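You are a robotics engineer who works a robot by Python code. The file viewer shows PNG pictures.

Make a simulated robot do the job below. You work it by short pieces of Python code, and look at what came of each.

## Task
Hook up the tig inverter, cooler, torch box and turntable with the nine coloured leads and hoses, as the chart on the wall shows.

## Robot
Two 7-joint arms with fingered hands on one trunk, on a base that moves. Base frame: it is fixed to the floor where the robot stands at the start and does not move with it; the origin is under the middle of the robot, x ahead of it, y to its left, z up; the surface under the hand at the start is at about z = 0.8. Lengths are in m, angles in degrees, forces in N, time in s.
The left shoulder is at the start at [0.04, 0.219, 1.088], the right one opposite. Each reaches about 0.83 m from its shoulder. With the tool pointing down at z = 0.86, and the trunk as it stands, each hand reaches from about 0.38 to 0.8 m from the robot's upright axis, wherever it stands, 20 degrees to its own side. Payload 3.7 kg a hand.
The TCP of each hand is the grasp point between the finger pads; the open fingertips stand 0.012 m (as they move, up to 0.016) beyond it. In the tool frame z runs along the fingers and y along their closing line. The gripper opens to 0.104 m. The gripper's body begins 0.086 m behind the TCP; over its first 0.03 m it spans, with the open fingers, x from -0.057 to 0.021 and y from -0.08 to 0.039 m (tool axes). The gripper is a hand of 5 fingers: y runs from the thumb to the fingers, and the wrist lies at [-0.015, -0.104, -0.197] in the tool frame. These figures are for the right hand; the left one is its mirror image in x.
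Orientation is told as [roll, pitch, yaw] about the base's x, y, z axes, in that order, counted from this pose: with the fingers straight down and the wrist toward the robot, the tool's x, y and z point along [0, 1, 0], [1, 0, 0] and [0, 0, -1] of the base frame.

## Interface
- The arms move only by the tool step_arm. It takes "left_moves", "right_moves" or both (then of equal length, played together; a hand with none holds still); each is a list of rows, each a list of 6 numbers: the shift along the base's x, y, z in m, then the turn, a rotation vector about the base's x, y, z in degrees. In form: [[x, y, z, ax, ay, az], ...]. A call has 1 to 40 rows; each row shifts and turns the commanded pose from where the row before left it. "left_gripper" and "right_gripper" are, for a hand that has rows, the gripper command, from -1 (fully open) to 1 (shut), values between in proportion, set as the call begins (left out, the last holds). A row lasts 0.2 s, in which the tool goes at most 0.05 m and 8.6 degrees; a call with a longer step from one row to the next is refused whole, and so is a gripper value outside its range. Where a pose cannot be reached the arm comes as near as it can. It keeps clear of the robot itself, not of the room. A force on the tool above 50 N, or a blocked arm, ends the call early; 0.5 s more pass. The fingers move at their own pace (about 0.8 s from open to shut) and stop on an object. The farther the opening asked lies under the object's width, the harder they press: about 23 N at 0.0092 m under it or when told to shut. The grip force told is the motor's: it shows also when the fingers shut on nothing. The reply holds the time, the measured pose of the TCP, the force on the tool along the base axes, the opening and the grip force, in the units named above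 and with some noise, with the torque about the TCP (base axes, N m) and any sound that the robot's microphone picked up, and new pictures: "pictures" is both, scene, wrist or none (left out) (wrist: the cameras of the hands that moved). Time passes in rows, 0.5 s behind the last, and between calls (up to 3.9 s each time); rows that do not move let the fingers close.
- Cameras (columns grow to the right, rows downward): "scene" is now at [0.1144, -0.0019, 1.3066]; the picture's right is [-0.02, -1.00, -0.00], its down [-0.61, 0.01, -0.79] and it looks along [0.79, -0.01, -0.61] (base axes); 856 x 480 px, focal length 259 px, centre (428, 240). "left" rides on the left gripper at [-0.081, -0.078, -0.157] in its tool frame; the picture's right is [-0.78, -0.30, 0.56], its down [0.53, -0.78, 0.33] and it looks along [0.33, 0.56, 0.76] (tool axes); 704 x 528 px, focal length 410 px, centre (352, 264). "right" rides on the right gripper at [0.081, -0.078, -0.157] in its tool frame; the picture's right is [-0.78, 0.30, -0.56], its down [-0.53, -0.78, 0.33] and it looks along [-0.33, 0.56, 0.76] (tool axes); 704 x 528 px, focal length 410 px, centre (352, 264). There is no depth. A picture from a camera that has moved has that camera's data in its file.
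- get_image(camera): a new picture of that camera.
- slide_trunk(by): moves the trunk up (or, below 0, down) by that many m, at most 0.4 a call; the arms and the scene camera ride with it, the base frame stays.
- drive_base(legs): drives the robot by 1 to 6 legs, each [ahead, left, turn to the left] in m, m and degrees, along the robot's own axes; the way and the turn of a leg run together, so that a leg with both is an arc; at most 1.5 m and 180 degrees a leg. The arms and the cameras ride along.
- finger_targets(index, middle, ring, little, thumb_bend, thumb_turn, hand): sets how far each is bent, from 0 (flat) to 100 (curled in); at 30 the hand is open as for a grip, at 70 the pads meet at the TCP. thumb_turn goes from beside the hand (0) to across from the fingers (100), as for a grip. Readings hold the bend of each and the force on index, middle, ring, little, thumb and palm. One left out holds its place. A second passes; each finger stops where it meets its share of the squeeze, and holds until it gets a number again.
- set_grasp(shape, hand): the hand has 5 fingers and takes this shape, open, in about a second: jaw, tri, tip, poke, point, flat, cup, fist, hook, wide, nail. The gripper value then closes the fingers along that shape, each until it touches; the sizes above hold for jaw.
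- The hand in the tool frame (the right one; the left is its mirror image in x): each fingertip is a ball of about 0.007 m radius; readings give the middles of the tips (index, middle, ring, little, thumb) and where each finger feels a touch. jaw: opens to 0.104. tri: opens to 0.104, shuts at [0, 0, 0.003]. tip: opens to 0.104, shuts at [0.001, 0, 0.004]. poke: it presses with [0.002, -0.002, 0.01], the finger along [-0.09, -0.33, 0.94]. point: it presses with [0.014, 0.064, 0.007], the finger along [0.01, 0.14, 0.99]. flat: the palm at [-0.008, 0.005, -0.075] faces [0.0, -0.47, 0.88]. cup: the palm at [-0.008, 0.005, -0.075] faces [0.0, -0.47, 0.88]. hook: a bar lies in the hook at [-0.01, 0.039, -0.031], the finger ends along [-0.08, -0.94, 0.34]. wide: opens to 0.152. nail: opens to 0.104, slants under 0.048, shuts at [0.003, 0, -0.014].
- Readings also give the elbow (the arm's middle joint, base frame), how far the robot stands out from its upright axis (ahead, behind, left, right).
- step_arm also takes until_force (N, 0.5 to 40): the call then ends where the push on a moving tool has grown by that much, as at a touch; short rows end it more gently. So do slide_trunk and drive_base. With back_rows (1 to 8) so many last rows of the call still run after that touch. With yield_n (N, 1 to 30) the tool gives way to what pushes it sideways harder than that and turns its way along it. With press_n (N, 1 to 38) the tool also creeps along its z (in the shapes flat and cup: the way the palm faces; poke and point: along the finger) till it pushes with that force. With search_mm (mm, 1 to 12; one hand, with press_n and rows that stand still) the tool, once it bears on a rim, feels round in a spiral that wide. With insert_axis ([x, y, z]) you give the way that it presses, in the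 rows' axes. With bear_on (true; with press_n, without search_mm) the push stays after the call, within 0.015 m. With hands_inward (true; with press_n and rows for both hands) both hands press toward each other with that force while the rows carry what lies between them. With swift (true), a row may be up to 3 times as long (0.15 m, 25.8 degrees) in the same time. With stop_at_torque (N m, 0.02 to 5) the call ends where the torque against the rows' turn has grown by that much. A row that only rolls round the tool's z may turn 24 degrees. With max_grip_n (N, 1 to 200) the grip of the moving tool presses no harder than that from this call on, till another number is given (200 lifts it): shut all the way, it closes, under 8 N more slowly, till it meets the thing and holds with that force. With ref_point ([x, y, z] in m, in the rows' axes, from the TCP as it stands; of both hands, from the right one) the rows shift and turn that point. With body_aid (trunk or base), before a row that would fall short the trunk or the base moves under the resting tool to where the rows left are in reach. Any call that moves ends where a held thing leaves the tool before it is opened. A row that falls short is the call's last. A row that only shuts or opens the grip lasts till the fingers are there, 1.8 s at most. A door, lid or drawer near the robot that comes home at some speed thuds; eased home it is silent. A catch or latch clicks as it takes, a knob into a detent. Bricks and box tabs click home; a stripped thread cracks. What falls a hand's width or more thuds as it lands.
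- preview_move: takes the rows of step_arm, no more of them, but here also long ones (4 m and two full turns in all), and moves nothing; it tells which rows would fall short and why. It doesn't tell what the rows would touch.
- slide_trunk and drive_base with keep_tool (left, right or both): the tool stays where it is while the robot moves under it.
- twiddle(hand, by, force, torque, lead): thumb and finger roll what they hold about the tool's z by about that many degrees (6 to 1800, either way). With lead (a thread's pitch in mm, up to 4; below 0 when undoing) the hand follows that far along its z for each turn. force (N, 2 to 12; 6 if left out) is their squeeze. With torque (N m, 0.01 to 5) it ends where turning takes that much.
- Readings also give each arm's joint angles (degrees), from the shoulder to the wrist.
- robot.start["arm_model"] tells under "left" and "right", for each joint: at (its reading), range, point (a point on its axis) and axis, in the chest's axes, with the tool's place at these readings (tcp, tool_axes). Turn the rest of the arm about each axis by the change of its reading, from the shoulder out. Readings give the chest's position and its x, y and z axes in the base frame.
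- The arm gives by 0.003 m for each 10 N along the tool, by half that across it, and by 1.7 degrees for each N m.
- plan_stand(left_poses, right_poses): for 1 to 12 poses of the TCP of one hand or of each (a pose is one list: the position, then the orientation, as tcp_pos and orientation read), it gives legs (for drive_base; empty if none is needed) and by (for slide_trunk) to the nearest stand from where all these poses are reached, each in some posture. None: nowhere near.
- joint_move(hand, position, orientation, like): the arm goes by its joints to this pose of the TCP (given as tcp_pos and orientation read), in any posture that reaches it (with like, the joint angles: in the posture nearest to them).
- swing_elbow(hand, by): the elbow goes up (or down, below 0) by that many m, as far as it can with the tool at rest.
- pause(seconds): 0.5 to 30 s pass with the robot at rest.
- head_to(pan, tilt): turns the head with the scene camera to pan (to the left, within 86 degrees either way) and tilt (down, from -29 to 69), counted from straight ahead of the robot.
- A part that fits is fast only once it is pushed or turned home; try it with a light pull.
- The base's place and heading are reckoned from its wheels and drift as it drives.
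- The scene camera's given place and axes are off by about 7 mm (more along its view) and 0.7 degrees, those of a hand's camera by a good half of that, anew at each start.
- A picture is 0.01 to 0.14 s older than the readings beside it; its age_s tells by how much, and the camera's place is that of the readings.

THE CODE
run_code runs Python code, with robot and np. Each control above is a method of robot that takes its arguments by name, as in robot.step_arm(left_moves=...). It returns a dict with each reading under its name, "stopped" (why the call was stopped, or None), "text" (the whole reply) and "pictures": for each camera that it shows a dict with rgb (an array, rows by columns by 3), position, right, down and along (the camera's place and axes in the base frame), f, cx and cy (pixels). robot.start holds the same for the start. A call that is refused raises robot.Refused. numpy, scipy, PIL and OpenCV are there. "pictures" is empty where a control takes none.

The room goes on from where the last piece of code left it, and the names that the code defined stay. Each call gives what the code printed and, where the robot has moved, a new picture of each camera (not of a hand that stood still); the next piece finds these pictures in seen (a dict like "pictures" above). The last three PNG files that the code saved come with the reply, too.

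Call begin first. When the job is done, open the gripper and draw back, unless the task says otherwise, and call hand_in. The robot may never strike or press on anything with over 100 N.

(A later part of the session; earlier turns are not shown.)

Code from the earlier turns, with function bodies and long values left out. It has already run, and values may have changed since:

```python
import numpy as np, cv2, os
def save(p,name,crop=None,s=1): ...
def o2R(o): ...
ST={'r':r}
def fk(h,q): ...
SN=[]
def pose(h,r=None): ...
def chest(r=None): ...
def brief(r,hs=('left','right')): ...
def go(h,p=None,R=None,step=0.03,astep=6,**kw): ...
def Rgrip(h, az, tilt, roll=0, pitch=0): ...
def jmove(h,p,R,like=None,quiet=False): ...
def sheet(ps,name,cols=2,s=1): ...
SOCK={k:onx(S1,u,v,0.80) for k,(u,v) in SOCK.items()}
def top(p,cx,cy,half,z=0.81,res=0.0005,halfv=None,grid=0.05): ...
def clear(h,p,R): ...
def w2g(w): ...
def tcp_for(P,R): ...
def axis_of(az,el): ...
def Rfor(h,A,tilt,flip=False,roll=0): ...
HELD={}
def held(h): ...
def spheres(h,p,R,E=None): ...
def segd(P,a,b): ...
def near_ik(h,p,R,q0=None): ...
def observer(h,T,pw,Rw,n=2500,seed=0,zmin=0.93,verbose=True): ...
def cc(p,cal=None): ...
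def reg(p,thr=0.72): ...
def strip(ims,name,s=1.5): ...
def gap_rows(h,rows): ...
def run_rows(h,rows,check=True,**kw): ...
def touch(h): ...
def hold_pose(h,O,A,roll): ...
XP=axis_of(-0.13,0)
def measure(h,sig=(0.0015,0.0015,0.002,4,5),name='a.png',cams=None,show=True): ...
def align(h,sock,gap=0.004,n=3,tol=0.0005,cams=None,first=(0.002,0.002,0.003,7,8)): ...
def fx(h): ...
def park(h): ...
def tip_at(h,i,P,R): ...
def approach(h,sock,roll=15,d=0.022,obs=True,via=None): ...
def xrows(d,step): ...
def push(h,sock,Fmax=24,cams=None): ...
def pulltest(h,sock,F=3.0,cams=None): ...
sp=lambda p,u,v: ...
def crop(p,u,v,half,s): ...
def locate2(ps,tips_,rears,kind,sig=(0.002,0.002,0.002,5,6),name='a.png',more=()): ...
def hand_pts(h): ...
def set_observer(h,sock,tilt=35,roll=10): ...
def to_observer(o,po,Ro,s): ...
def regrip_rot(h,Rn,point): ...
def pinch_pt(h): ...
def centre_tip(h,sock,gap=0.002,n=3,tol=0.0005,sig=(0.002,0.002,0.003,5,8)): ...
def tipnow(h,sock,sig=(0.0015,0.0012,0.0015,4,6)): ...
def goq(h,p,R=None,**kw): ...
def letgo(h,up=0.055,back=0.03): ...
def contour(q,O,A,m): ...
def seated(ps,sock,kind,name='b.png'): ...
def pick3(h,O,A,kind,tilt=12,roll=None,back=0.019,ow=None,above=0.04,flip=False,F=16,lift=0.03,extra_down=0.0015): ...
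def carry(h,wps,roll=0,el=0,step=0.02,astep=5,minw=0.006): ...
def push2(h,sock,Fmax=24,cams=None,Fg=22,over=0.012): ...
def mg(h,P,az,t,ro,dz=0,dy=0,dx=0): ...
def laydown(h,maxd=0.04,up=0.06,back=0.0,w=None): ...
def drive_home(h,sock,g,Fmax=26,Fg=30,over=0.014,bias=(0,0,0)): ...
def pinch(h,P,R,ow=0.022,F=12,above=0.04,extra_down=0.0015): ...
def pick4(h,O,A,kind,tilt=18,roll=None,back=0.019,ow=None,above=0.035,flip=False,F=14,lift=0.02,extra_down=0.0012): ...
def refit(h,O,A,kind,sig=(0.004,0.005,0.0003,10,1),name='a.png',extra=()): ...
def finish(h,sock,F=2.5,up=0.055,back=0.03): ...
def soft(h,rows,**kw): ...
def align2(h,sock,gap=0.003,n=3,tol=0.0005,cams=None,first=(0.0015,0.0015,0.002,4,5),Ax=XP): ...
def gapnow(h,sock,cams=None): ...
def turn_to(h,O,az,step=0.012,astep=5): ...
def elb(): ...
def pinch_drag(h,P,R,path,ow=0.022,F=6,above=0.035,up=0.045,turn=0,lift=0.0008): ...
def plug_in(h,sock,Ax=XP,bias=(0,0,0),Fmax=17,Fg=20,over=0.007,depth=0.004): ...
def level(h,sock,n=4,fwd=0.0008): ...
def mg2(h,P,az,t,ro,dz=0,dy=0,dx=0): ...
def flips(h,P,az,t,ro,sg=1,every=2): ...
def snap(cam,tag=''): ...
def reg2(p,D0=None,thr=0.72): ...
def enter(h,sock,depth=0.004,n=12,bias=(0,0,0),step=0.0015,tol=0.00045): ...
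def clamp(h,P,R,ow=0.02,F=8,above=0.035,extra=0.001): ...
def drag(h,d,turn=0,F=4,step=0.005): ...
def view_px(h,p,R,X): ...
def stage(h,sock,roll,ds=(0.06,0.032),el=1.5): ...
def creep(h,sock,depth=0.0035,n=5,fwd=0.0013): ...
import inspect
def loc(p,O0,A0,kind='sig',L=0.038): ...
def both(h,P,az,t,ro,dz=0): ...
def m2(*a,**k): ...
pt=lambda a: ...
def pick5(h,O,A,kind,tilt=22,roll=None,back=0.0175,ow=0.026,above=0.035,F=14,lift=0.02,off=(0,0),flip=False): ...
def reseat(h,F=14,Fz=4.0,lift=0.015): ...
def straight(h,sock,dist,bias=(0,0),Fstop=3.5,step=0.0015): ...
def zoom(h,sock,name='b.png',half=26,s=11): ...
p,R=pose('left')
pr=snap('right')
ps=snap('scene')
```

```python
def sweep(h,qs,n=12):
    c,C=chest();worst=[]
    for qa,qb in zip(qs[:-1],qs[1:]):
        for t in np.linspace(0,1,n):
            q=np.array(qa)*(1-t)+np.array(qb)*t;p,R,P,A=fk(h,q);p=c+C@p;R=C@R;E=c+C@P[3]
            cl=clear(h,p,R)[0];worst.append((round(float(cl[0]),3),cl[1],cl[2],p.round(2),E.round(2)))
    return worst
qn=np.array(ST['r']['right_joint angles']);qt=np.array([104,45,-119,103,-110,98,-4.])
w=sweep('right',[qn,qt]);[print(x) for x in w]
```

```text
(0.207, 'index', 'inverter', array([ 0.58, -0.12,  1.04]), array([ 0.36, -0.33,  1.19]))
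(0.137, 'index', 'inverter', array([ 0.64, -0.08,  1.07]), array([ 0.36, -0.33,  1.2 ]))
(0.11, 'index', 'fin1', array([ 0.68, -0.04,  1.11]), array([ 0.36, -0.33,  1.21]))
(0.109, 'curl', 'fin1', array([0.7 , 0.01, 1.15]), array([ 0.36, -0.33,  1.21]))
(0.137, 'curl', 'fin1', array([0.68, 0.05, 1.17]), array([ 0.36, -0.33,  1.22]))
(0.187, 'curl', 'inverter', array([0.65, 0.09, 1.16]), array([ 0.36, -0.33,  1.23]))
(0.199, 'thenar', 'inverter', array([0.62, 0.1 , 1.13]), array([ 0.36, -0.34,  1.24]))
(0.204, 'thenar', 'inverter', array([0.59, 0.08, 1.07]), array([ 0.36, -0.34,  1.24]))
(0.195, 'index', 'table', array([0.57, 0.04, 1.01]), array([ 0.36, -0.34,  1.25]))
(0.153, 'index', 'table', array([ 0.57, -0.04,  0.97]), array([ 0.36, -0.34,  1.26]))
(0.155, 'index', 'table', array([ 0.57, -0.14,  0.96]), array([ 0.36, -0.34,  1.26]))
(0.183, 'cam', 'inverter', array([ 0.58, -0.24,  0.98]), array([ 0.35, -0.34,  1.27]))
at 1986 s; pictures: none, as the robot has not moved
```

```python
R=Rgrip('right',-20,22,roll=5);p=tcp_for(np.array([0.58,-0.24,0.98]),R)
try:
    jmove('right',p,R,like=qt)
except robot.Refused as e: print('refused',e)
if ST['r']['right_joint angles'][5]>0:
    R=Rgrip('right',-55,22,roll=-3);P=np.array([0.56,-0.31,0.885])
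    go('right',tcp_for(P,R),R,g=w2g(0.026),quiet=True);brief(ST['r'])
    pr=snap('right');res=loc(pr,np.array([0.585,-0.359,0.8097]),axis_of(-63,0))
```

```text
right pos [ 0.5791 -0.2399  0.9836] ori [  21.9    4.8 -109.9] F [ 0.9  0.3 -0.9] T [-0.07  0.03  0.03] open 0.0324 gf 0.0 elb [ 0.35 -0.34  1.27] q [103, 45, -117, 104, -111, 99, -4]
left pos [0.5202 0.3607 1.0801] ori [ 20.2 -35.  -90.3] F [0.5 0.2 0.4] T [-0.01 -0.   -0.04] open 0.0236 gf 0.1 elb [0.18 0.62 1.2 ] q [70, 82, -76, 99, -19, 56, 77]
right pos [ 0.559  -0.3087  0.8886] ori [  22.1   -2.9 -144.9] F [-0.2 -0.1 -0.1] T [ 0.01 -0.01  0.01] open 0.027 gf 0.2 elb [ 0.38 -0.31  1.2 ] q [87, 38, -118, 75, -101, 103, 11]
plug [ 0.5867 -0.3559  0.8097] [-64.7  -0. ] score 0.572
at 1993 s; pictures: scene, right, a.png
```

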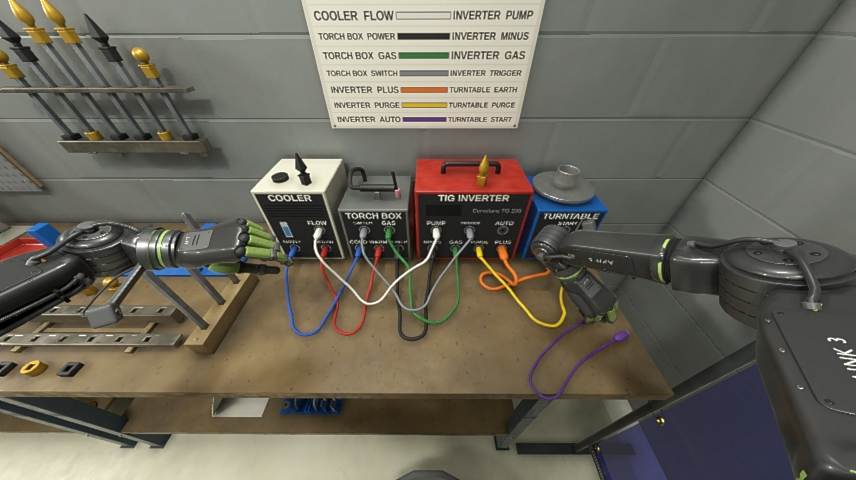

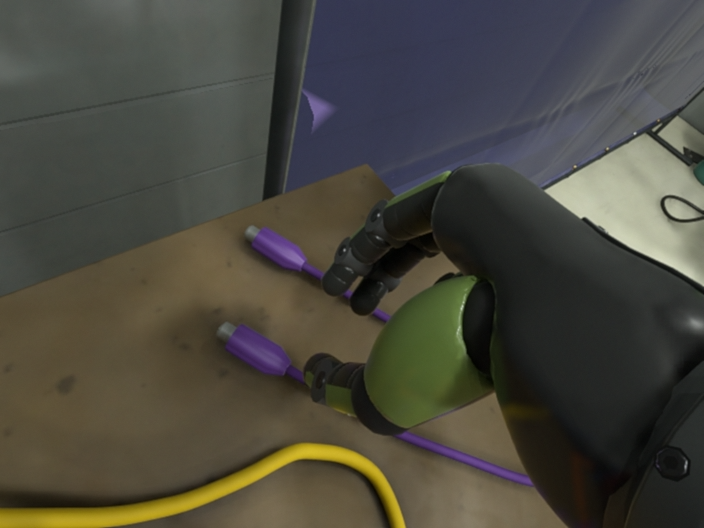

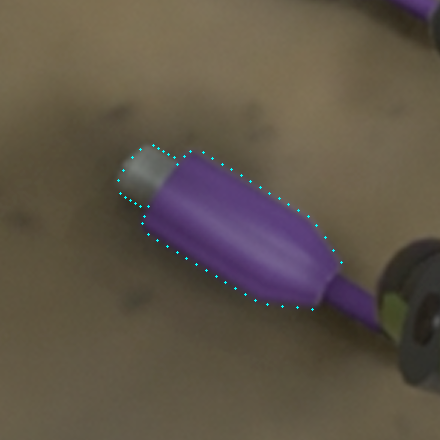

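```python
O,A=res;Rp=Rfor('right',A,22,False,-7);print(near_ik('right',tcp_for(O-0.0175*A,Rp),Rp))
pick4('right',O,A,'sig',tilt=22,back=0.0175,ow=0.026,F=14,lift=0.015)
measure('right',cams=['right'],sig=(0.003,0.002,0.003,6,8));print(HELD['right']['O'],HELD['right']['A'],held('right'));brief(ST['r'])
```

```text
(np.float64(19.21907893975748), array([  74.87  ,   21.2116, -125.8246,   34.4806,  -90.4527,   95.7809,   -2.2248]), array([ 0.4085, -0.2282,  1.1339]))
   roll -7 down [1.5 0.1 3.2] touched True  half [-0.3  0.6  1. ] Fz 5.1 open 0.0242
   shut [-0.4  0.6  0.9] F [1.1 0.  3.7]   t=2003 open 13.7 I(7N)[9, 10, 7] M(6N)[-9, 9, 3] T(14N)[0, -9, 4]
   t=2004 open 13.2 I(4N)[8, 8, 6] M(4N)[-9, 9, 4] T(9N)[0, -9, 4]
   t=2006 open 13.2 I(4N)[8, 8, 6] M(5N)[-9, 9, 4] T(9N)[0, -10, 4]
[0.0137 0.0002 0.0152] [ 0.9125 -0.0435  0.4067] (array([ 0.5859, -0.3554,  0.8275]), array([ 0.4593, -0.8875, -0.0382]))
left pos [0.5204 0.3608 1.08  ] ori [ 20.2 -35.  -90.3] F [-0.1  0.5  0.4] T [-0.02 -0.01 -0.01] open 0.0236 gf 0.0 elb [0.18 0.62 1.2 ] q [70, 82, -76, 99, -19, 56, 77]
right pos [ 0.5792 -0.3382  0.8364] ori [  22.1   -6.4 -154.9] F [-0.   0.5  1.1] T [ 0.01 -0.01  0.04] open 0.0132 gf 10.5 elb [ 0.4  -0.26  1.15] q [77, 27, -117, 44, -98, 101, 1]
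at 2005 s; pictures: scene, right, a.png
```

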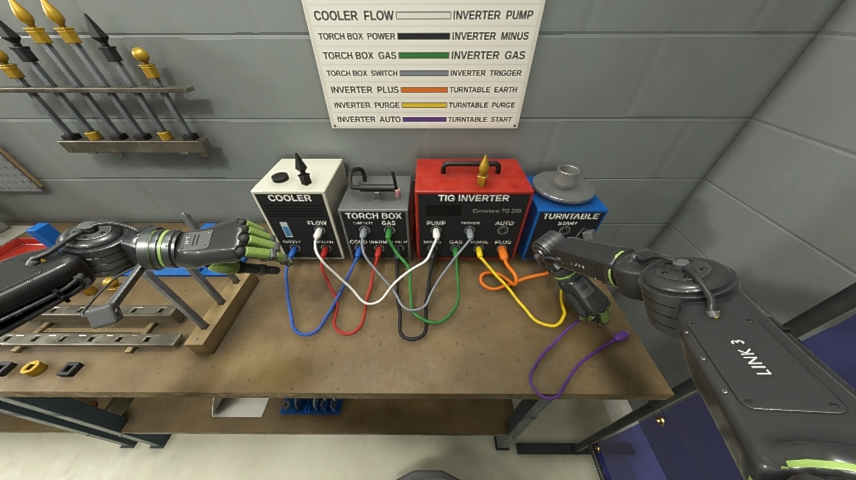

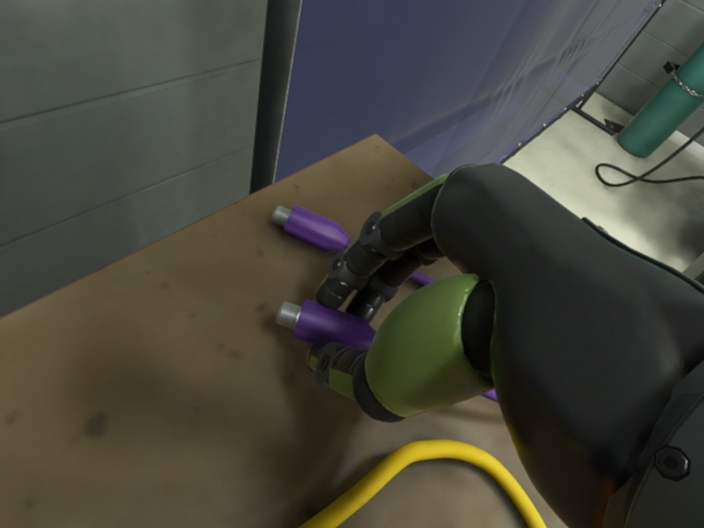

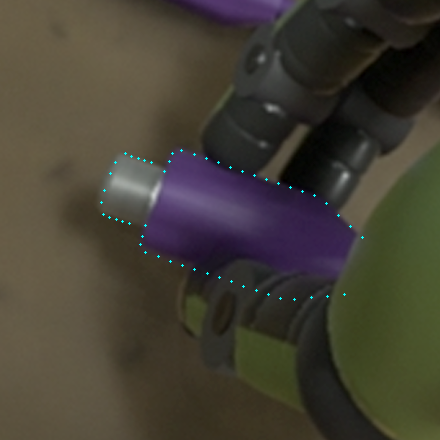

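```python
ims=[]
go('left',np.array([0.56,0.25,1.06]),o2R([20,-40,-90]),quiet=True)
for w,ro in (((0.595,-0.32,0.88,-54),0),((0.635,-0.245,0.915,-32),6),((0.655,-0.15,0.93,-10),10)):
    carry('right',[w],roll=ro)
    ims.append(top(snap('left'),0.55,-0.28,0.2,res=0.0007))
ims.append(top(snap('scene'),0.55,-0.28,0.2,res=0.0007))
sheet(ims,'a.png',2);brief(ST['r'])
```

```text
at [ 0.595 -0.32   0.88 ] -54 F [ 0.6 -0.3 -0.4]   t=2009 open 14.1 I(4N)[8, 9, 6] M(4N)[-9, 9, 2] T(8N)[1, -10, 4]
  at [ 0.635 -0.245  0.915] -32 F [ 0.6 -0.2 -0.3]   t=2010 open 13.6 I(4N)[7, 8, 6] M(4N)[-9, 8, 2] T(8N)[0, -10, 4]
  at [ 0.655 -0.15   0.93 ] -10 F [-0.1 -0.4  1.1]   t=2012 open 13.6 I(4N)[7, 8, 5] M(4N)[-9, 9, 3] T(8N)[1, -8, 5]
left pos [0.5606 0.2504 1.0601] ori [ 20.  -40.1 -89.8] F [ 0.6 -0.1  0.4] T [ 0.01 -0.01  0.02] open 0.0236 gf 0.0 elb [0.24 0.59 1.17] q [67, 67, -77, 101, -20, 41, 78]
right pos [ 0.6366 -0.1467  0.9377] ori [  23.6    9.9 -102.2] F [-0.1 -0.4  1.1] T [ 0.03 -0.01 -0.02] open 0.0136 gf 9.9 elb [ 0.4  -0.28  1.24] q [94, 32, -114, 91, -114, 90, -4]
at 2012 s; pictures: scene, right, left, a.png
```

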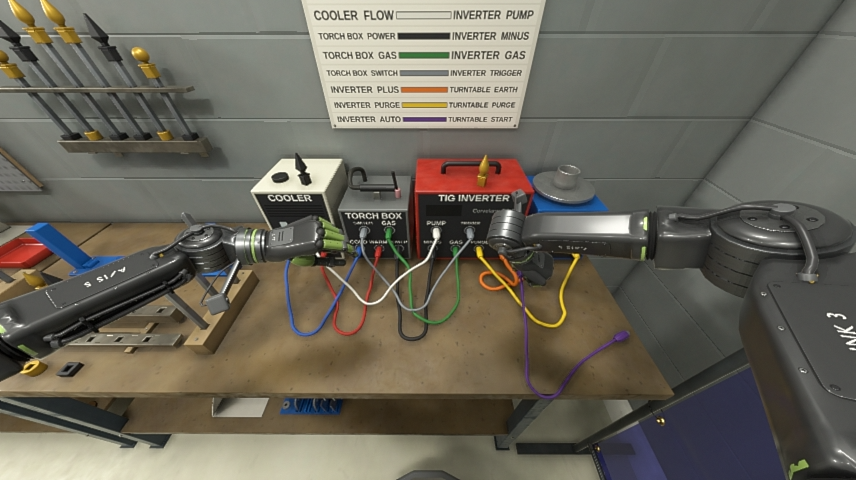

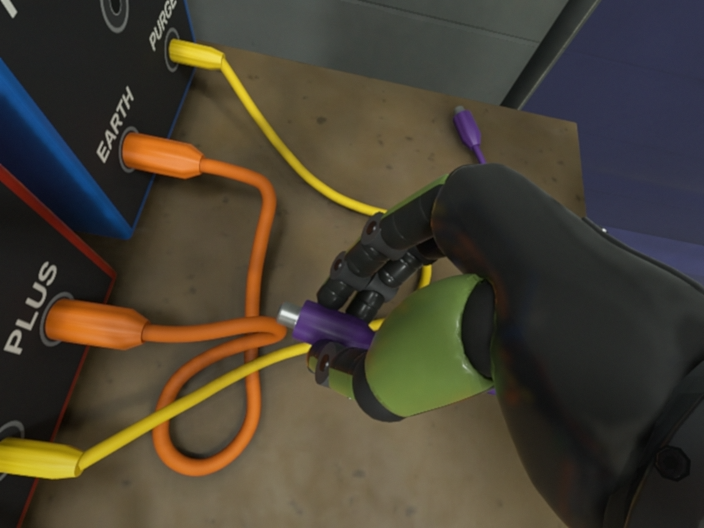

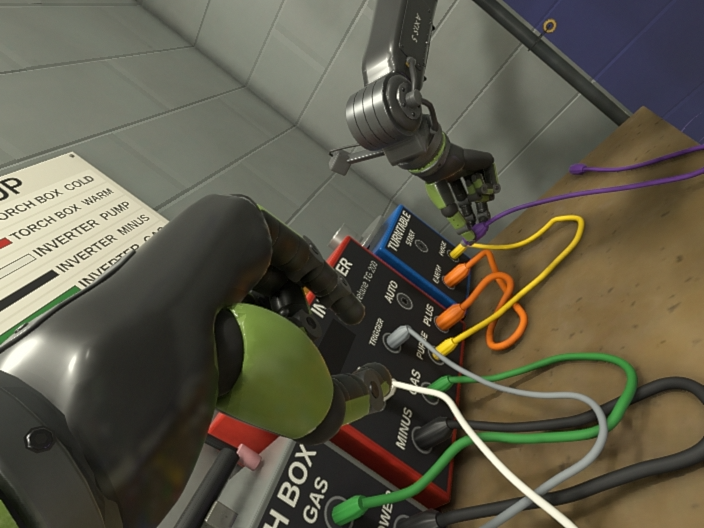

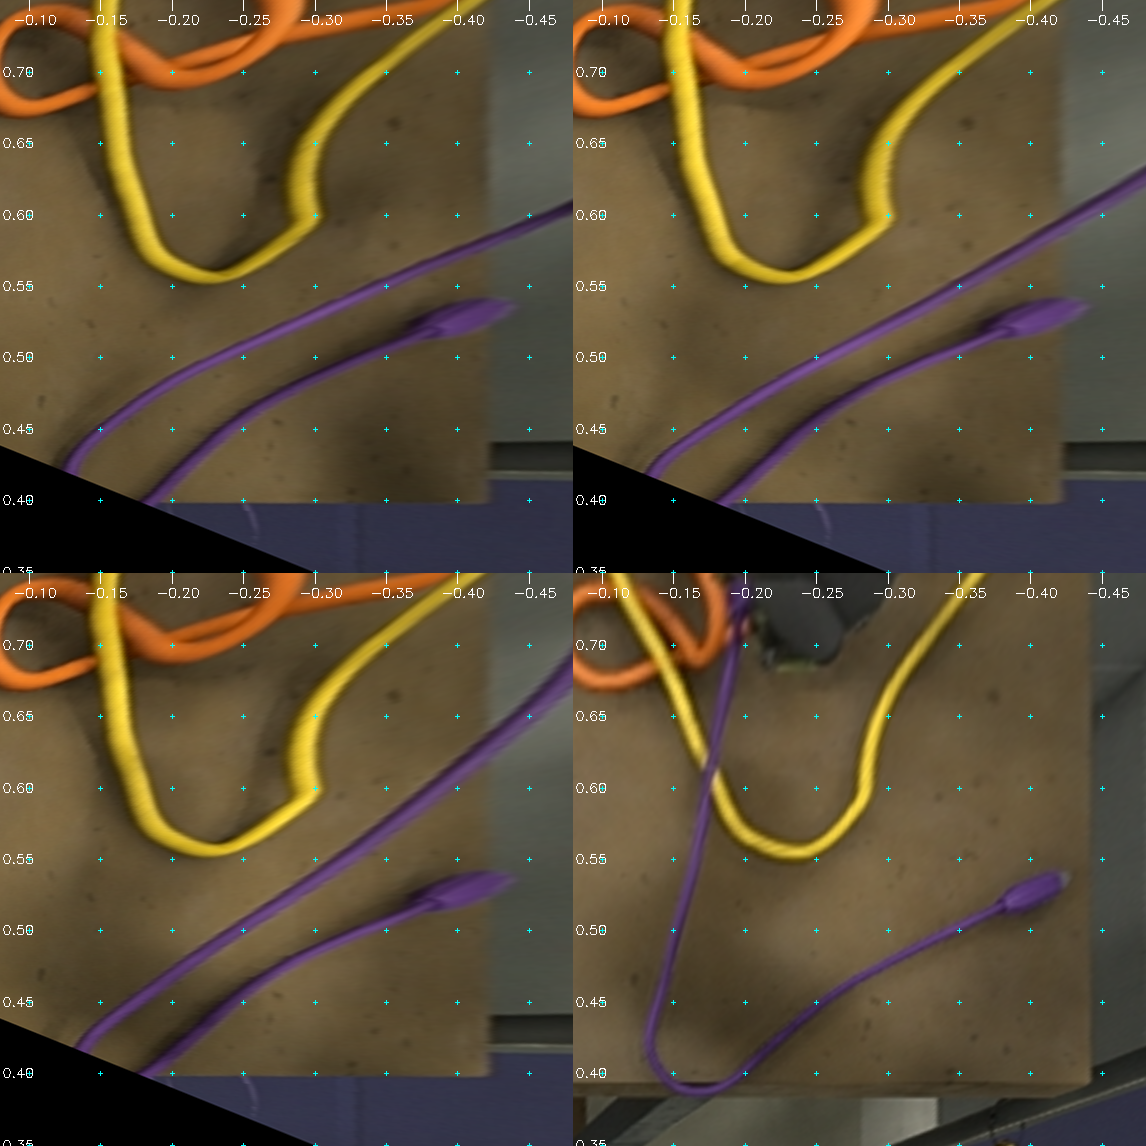

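```python
ims=[]
for w,ro in (((0.67,-0.07,0.95,8),12),((0.695,-0.03,0.975,14),14),((0.715,-0.08,0.96,8),12)):
    carry('right',[w],roll=ro)
    ims.append(top(snap('scene'),0.55,-0.25,0.22,res=0.0008))
sheet(ims,'a.png',3);brief(ST['r'])
```

```text
at [ 0.67 -0.07  0.95] 8 F [ 0.  -0.5  0. ]   t=2013 open 13.2 I(4N)[7, 8, 6] M(5N)[-8, 8, 3] T(9N)[1, -9, 4]
  at [ 0.695 -0.03   0.975] 14 F [-0.9 -1.4 -0.3]   t=2014 open 13.2 I(4N)[7, 8, 7] M(5N)[-8, 9, 3] T(9N)[0, -9, 4]
  at [ 0.715 -0.08   0.96 ] 8 F [-0.8 -0.9  0.7]   t=2015 open 13.2 I(4N)[7, 7, 6] M(4N)[-8, 8, 3] T(8N)[0, -11, 4]
left pos [0.5604 0.2509 1.0594] ori [ 19.9 -40.1 -89.8] F [ 0.2 -0.6  0.6] T [-0.01 -0.01  0.  ] open 0.0236 gf 0.0 elb [0.25 0.59 1.17] q [68, 67, -77, 101, -19, 41, 78]
right pos [ 0.6979 -0.0835  0.9676] ori [ 23.4  12.  -84.4] F [-0.8 -0.9  0.7] T [-0.01 -0.03 -0.02] open 0.0132 gf 9.4 elb [ 0.41 -0.24  1.24] q [96, 24, -111, 80, -114, 82, -24]
at 2015 s; pictures: scene, right, a.png
```

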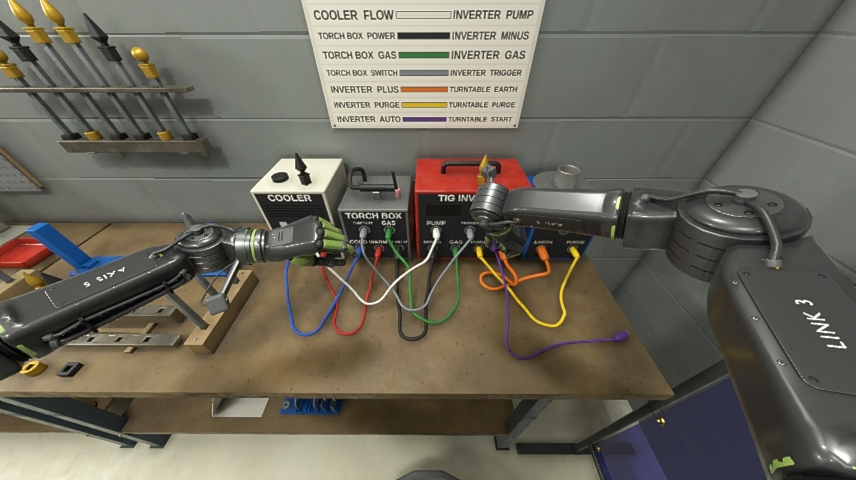

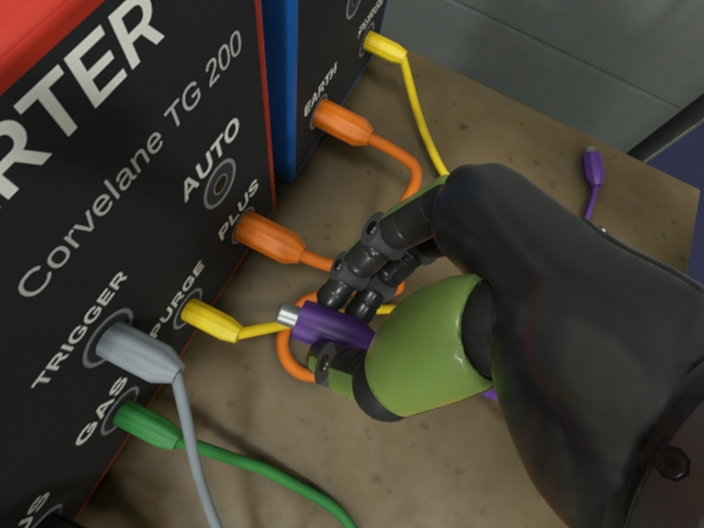

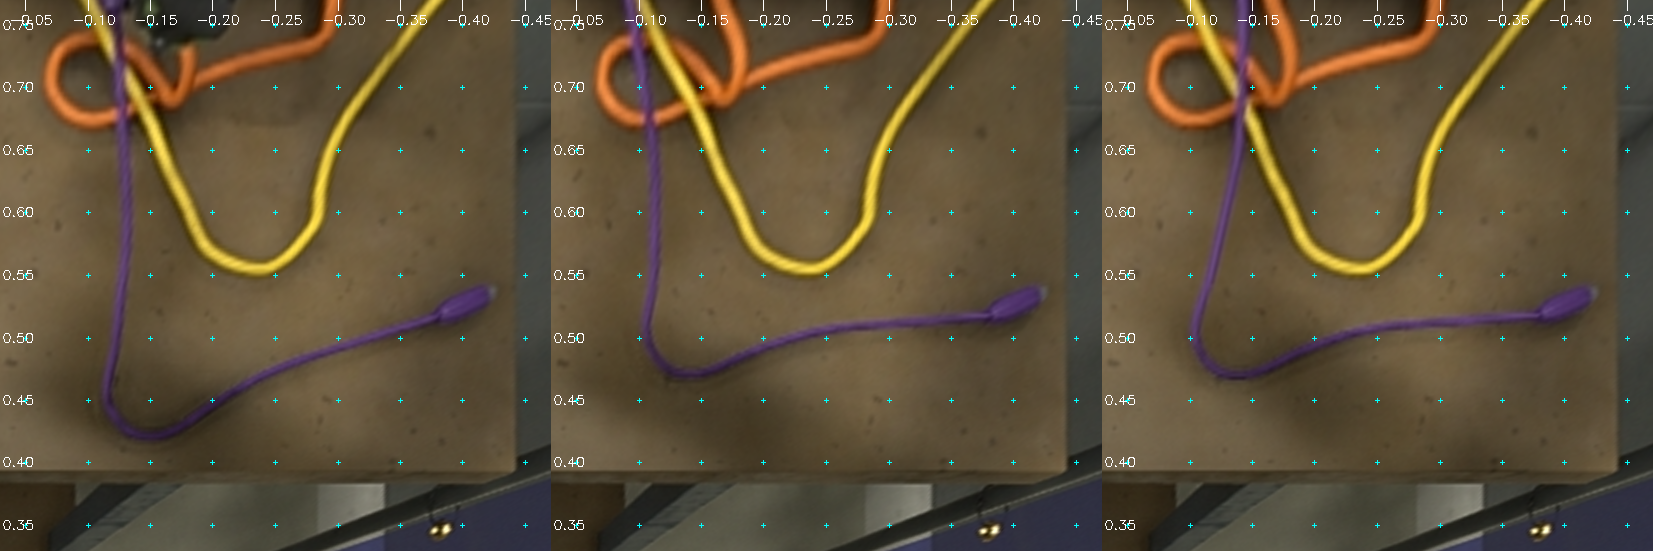

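```python
carry('right',[(0.715,-0.133,0.937,0)],roll=12)
pw,Rw=hold_pose('right',SOCK['AUTO']-0.03*XP,XP,12);_,qw,Ew=near_ik('right',pw,Rw);C,Rs=spheres('right',pw,Rw,Ew)
p=np.array([0.712,0.075,1.003]);Rr=o2R([28,-52,-88]);m,q,E=near_ik('left',p,Rr);C2,R2=spheres('left',p,Rr,E)
gap=(np.linalg.norm(C[:,None]-C2[None],axis=2)-Rs[:,None]-R2[None]).min();print(m,gap,clear('left',p,Rr)[:1])
if gap>0.06:
    go('left',np.array([0.66,0.13,1.04]),Rr,quiet=True);go('left',p,Rr,quiet=True)
    c=stage('right','AUTO',12)
```

```text
at [ 0.715 -0.133  0.937] 0 F [-0.2 -0.1  0.1]   t=2016 open 13.2 I(4N)[7, 8, 6] M(4N)[-8, 8, 3] T(8N)[1, -10, 4]
49.63465787464398 0.09293813696908305 [(np.float64(0.0549), 'curl', 'inverter')]
   sock-tip mm [50.3 -2.  -2.8] [-2.3 -0.8] 0.532
    [(['AUTO'], array([ 0.6, -0.4,  0.2,  0.2,  0.3,  0.1])), (['AUTO'], array([ 0.3, -0.2, -0.1,  0.2,  0.2, -0.1]))]
   sock-tip mm [23.  -0.5  0.3] [-0.4  0.5] 0.551
    [(['AUTO'], array([ 1.7,  0.3,  0.4, -0.1,  0.6, -0. ])), (['AUTO'], array([ 0.3, -0.2, -0.1,  0.2,  0.3, -0.1]))]
   t=2022 open 13.7 I(4N)[7, 8, 6] M(5N)[-9, 8, 2] T(9N)[0, -10, 4]
   in hand [ 0.0141 -0.0017  0.0142] [0.8927 0.0113 0.4505]
    [(np.float64(0.0136), 'cam', 'fin1'), (np.float64(0.0155), 'index', 'inverter'), (np.float64(0.0182), 'thenar', 'inverter')]
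at 2022 s; pictures: scene, right, left, a.png
```

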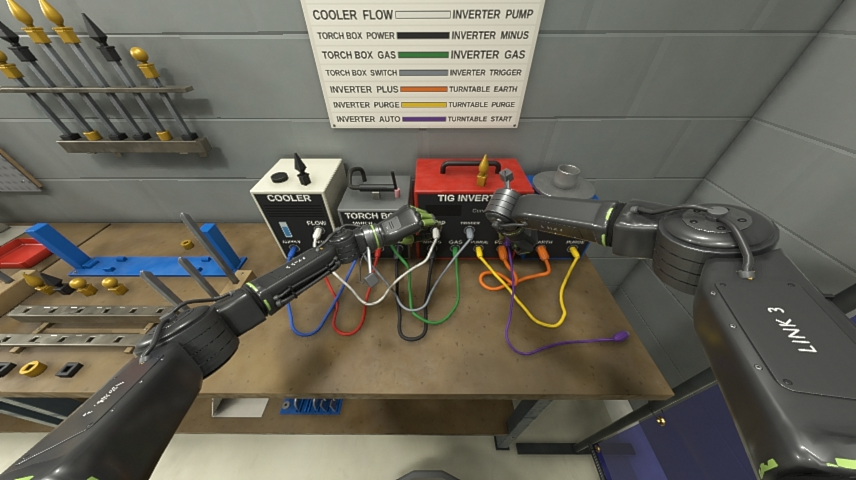

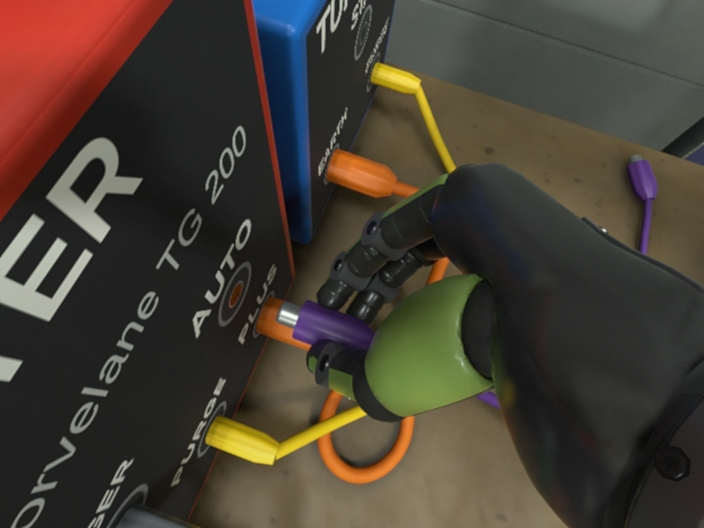

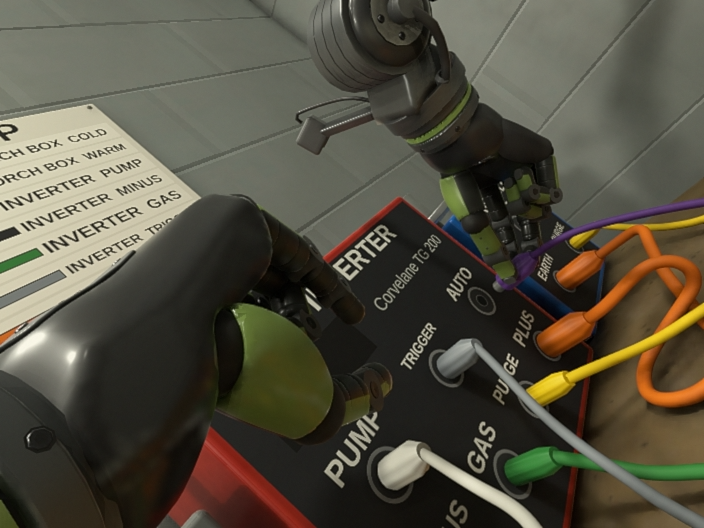

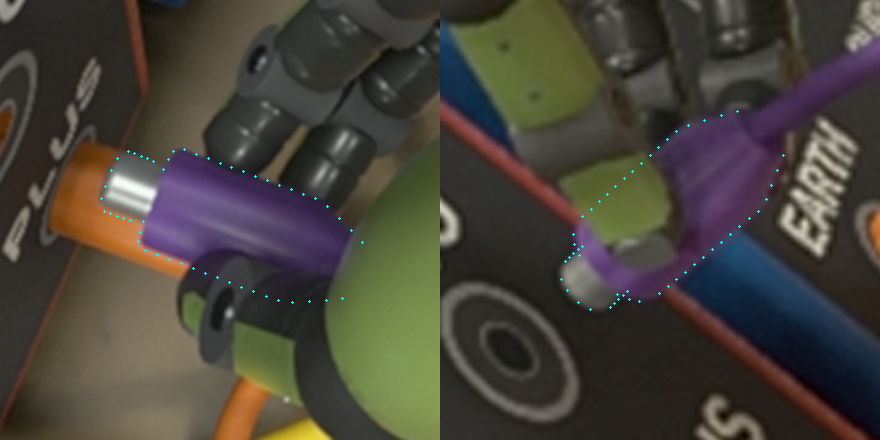

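```python
c=stage('right','AUTO',22,ds=(0.032,))
align2('right','AUTO',gap=0.005,n=3,Ax=axis_of(0,0.5),tol=0.0006)
print([(p['rings'],(SN[p['id']]['D']*1000).round(1)) for p in HELD['right']['ps']])
g=straight('right','AUTO',0.012,bias=(0,0.0004))
ps=zoom('right','AUTO')
```

```text
sock-tip mm [23.3  0.8 -0.5] [-0.5  1.7] 0.559
    [(['AUTO'], array([ 0.4, -0.1,  0.2,  0.1,  0.2,  0. ])), (['AUTO'], array([ 0.3, -0.3, -0.1,  0.3,  0.3, -0.1]))]
   t=2022 open 13.7 I(4N)[6, 8, 6] M(5N)[-10, 8, 2] T(9N)[1, -10, 5]
   in hand [ 0.0156 -0.0012  0.014 ] [0.8941 0.0138 0.4477]
    [(np.float64(0.0165), 'index', 'inverter'), (np.float64(0.0194), 'thenar', 'inverter'), (np.float64(0.0266), 'thenar', 'inverter')]
   tip err mm [18.4  0.9 -0.5] az,el [-0.7  1.4] score 0.567
   tip err mm [ 0.2 -0.6 -0.5] az,el [-0.8  1.6] score 0.512
   tip err mm [ 0.2 -0.6  0.6] az,el [0.3 0.5] score 0.529
   tip err mm [-0.2 -0.4  0.5] az,el [0.2 0.1] score 0.548
[(['AUTO'], array([ 0.1, -0.3,  0.2,  0.2,  0.1,  0.1])), ([], array([ 0.3, -0.3, -0.1,  0.3,  0.3, -0.1]))]
   gap [12.1 -0.1 -0.1] [ 0.3 -0.8] grip off [ 0.   0.  -0.4] F [-0.2  0.3 -0.7] 0.531
   gap [10.   0.5 -0.4] [ 1. -0.] grip off [ 0.   0.8 -0.5] F [-0.3  0.  -0.4] 0.542
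   gap [ 9.1 -0.3  0. ] [ 1.1 -0.4] grip off [ 0.   0.1 -0.1] F [ 0.  -0.2  0.2] 0.53
   gap [ 8.1  0.2 -0.3] [ 1.9 -0.5] grip off [ 0.   0.8 -0.5] F [-2.1 -0.2  0.1] 0.53
   gap [7.1 0.8 0.3] [2.5 0.3] grip off [0.  1.6 0.4] F [-2.4 -0.7 -1.1] 0.546
   gap [5.7 0.6 0.2] [3.1 0.1] grip off [0.  1.6 0.2] F [-3.9  0.3  0.7] 0.531
   t=2029 open 12.5 I(6N)[7, 7, 6] M(7N)[-9, 9, 2] T(13N)[0, -10, 4]
[289.  318.4] [] [ 0.1 -0.3  0.2  0.2  0.1  0.1]
[481.6 301.2] [] [ 0.3 -0.3 -0.1  0.3  0.3 -0.1]
at 2029 s; pictures: scene, right, a.png, b.png
```

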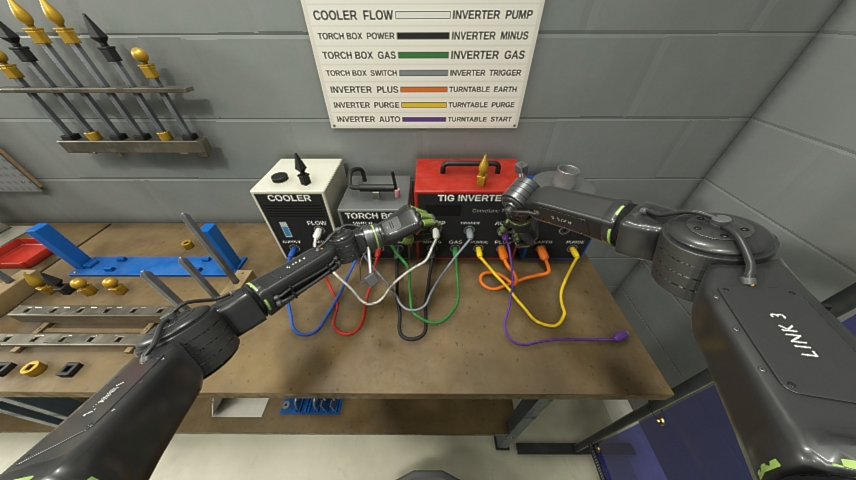

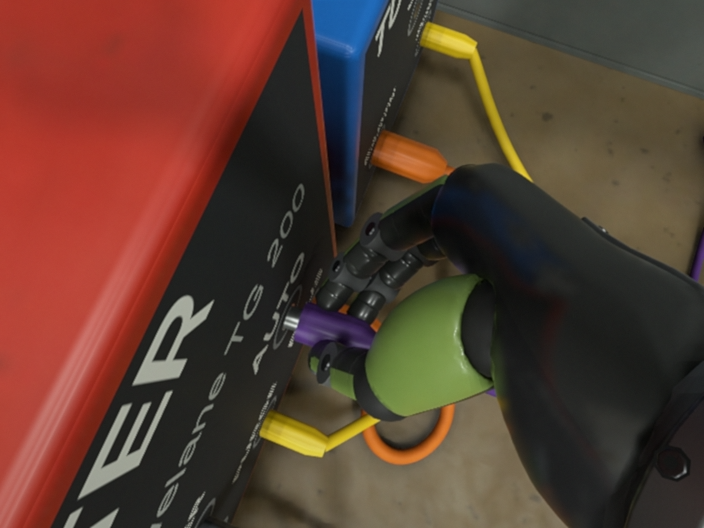

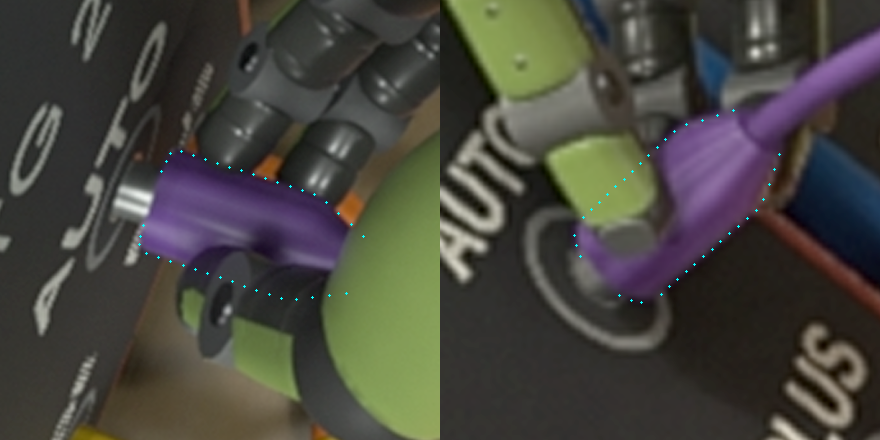

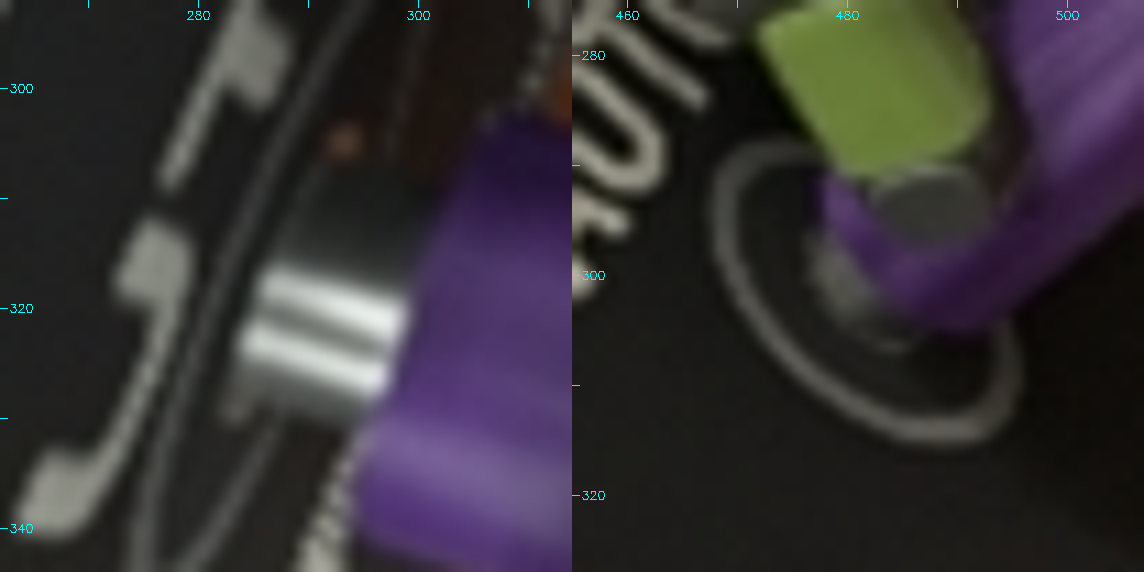

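```python
ok=drive_home('right','AUTO',0.0062,Fmax=17,Fg=20,over=0.007,bias=(0,0.0008,0))
if ok: finish('right','AUTO',up=0.045,back=0.04)
```

```text
+4.5 F [-10.   -0.8   1. ]   t=2030 open 12.5 I(8N)[7, 6, 6] M(10N)[-9, 10, 2] T(17N)[0, -10, 4]
  >> heard: snap
   +7.5 F [-7.6  0.1  1.3]   t=2031 open 12.4 I(9N)[7, 8, 6] M(10N)[-9, 9, 2] T(19N)[0, -9, 4]
   face gap mm [-0.1 -0.3  0.1] [ 2.6 -0.9] score 0.502
   snap True
   pull [3.3 1.  1.2]
   AUTO seated: gap mm [ 0.5 -0.4 -0.3] [-1.2 -0.7] 0.713
at 2037 s; pictures: scene, right, a.png, b.png
```

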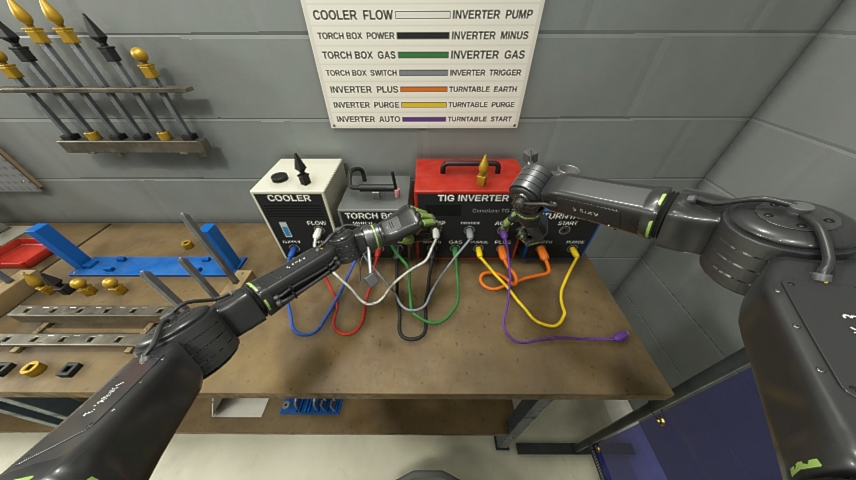

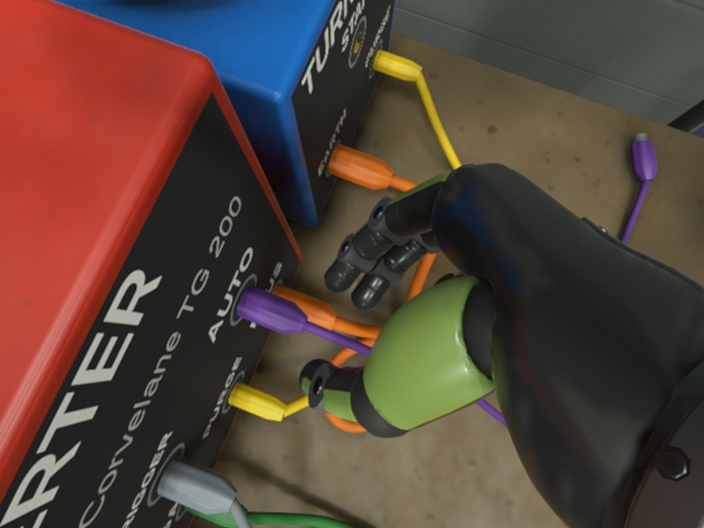

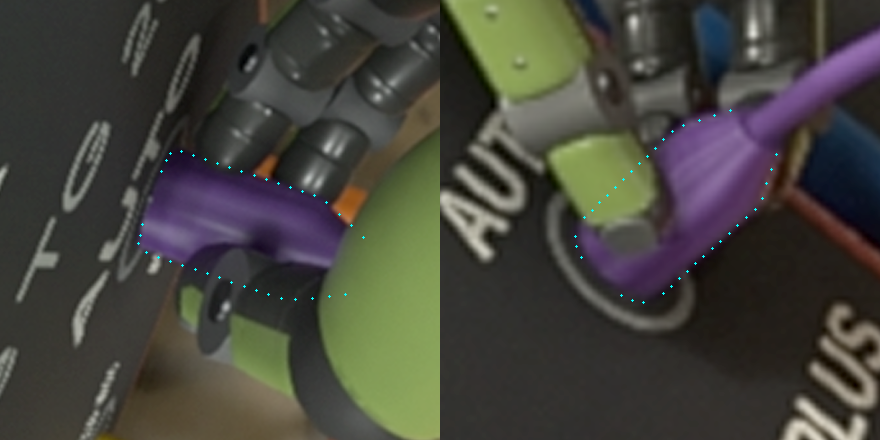

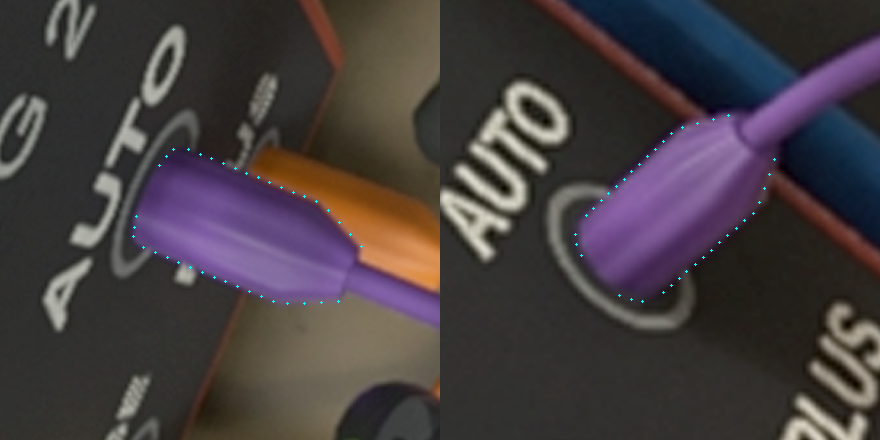

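```python
go('right',np.array([0.64,-0.22,1.0]),Rgrip('right',-15,24,roll=10),quiet=True)
R=Rgrip('right',-56,22,roll=-3);P=np.array([0.508,-0.368,0.885])
go('right',np.array([0.56,-0.32,0.95]),Rgrip('right',-45,22,roll=2),quiet=True)
go('right',tcp_for(P,R),R,g=w2g(0.026),quiet=True);brief(ST['r'])
pr=snap('right');res=loc(pr,np.array([0.535,-0.417,0.8097]),axis_of(-63,0))
O,A=res;Rp=Rfor('right',A,22,False,-7);T=tcp_for(O-0.0175*A,Rp);print(near_ik('right',T,Rp),clear('right',T,Rp)[:6])
```

```text
left pos [0.7109 0.0731 1.0026] ori [ 27.9 -52.2 -88. ] F [ 0.3 -0.4  0.8] T [ 0.03 -0.   -0.02] open 0.0236 gf 0.0 elb [0.37 0.43 1.07] q [58, 25, -67, 63, -15, 33, 58]
right pos [ 0.5085 -0.3668  0.8858] ori [  22.1   -2.9 -146.1] F [-0.3 -0.1  0.1] T [-0.02  0.03 -0.01] open 0.0242 gf 0.0 elb [ 0.33 -0.37  1.2 ] q [89, 50, -119, 86, -105, 102, 12]
plug [ 0.5334 -0.4129  0.8097] [-68.5   0.1] score 0.58
(np.float64(18.84247169396673), array([  76.1798,   36.485 , -120.5089,   52.4456,  -96.9999,   96.1575,    5.3275]), array([ 0.3775, -0.3054,  1.1491])) [(np.float64(0.0239), 'curl', 'table'), (np.float64(0.0257), 'curl', 'table'), (np.float64(0.0271), 'curl', 'table'), (np.float64(0.037), 'index', 'table'), (np.float64(0.0391), 'thenar', 'table'), (np.float64(0.0576), 'palm', 'table')]
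at 2042 s; pictures: scene, right, a.png
```

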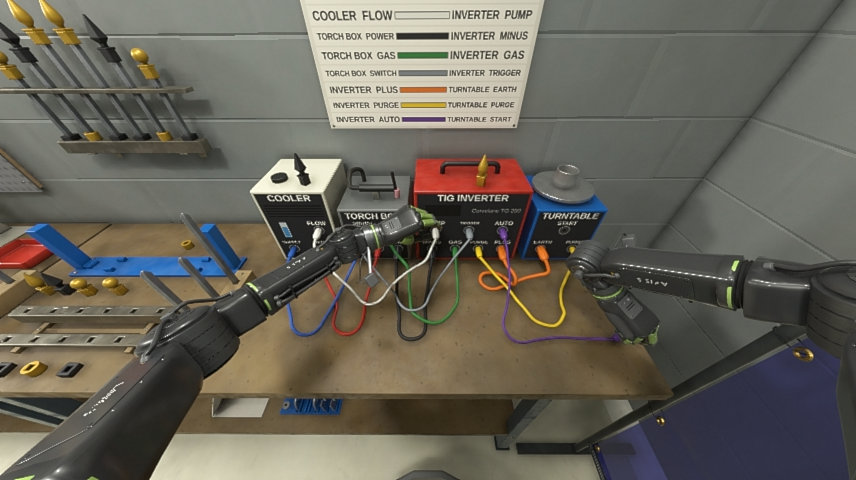

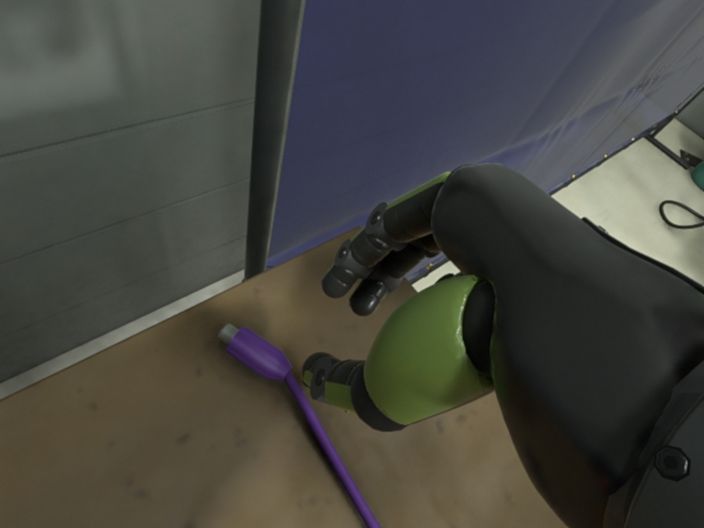

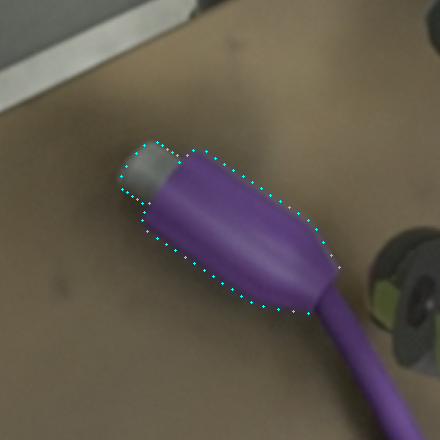

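```python
pick4('right',O,A,'sig',tilt=22,back=0.0175,ow=0.026,F=14,lift=0.015)
measure('right',cams=['right'],sig=(0.003,0.002,0.003,6,8));print(HELD['right']['O'],HELD['right']['A'],held('right'));brief(ST['r'])
for ro in (0,10,20):
    pw,Rw=hold_pose('right',SOCK['START'],XP,ro);print(ro,near_ik('right',pw,Rw),clear('right',pw,Rw)[:3])
```

```text
roll -7 down [-0.7  1.9  1.6] touched True  half [-0.1  1.8  3. ] Fz 3.0 open 0.0197
   shut [0.3 1.6 2.6] F [0.  0.3 2.5]   t=2052 open 10.5 I(8N)[8, 9, 7] M(6N)[-8, 9, 3] T(14N)[0, -10, 4]
   t=2053 open 12.2 I(4N)[6, 8, 5] M(5N)[-9, 9, 3] T(9N)[0, -9, 4]
   t=2054 open 12.2 I(4N)[7, 8, 6] M(5N)[-9, 9, 3] T(9N)[0, -9, 4]
[ 0.0155 -0.0007  0.0168] [ 0.9019 -0.0208  0.4315] (array([ 0.5334, -0.4142,  0.8274]), array([ 0.3722, -0.9263, -0.0591]))
left pos [0.712  0.073  1.0016] ori [ 27.9 -52.2 -88. ] F [-0.3 -0.6  0.2] T [ 0.02 -0.01  0.02] open 0.0236 gf 0.0 elb [0.37 0.43 1.07] q [58, 25, -67, 64, -15, 33, 58]
right pos [ 0.5264 -0.3947  0.8371] ori [  22.3   -6.9 -158.9] F [-0.6 -0.1 -0.9] T [0.   0.   0.02] open 0.0122 gf 9.8 elb [ 0.36 -0.32  1.16] q [79, 40, -118, 58, -99, 100, 7]
0 (np.float64(37.79447226678309), array([  85.7395,   30.4882, -106.6418,   47.8642, -126.2055,   69.9884,  -48.1428]), array([ 0.4029, -0.2732,  1.1945])) [(np.float64(0.0205), 'thenar', 'turntable'), (np.float64(0.0206), 'index', 'turntable'), (np.float64(0.0276), 'thenar', 'disc')]
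10 (np.float64(42.42726661489178), array([  83.7678,   33.6771,  -97.6618,   46.3247, -121.5727,   67.6213,  -54.6094]), array([ 0.3941, -0.2882,  1.1888])) [(np.float64(0.0205), 'thenar', 'turntable'), (np.float64(0.0206), 'index', 'turntable'), (np.float64(0.0266), 'thenar', 'disc')]
20 (np.float64(40.515468827770576), array([  85.5931,   35.1468, -100.557 ,   42.5155, -107.0488,   62.4769,  -60.8854]), array([ 0.3907, -0.2954,  1.1969])) [(np.float64(0.0205), 'thenar', 'turntable'), (np.float64(0.0206), 'index', 'turntable'), (np.float64(0.0265), 'thenar', 'disc')]
at 2054 s; pictures: scene, right, a.png
```

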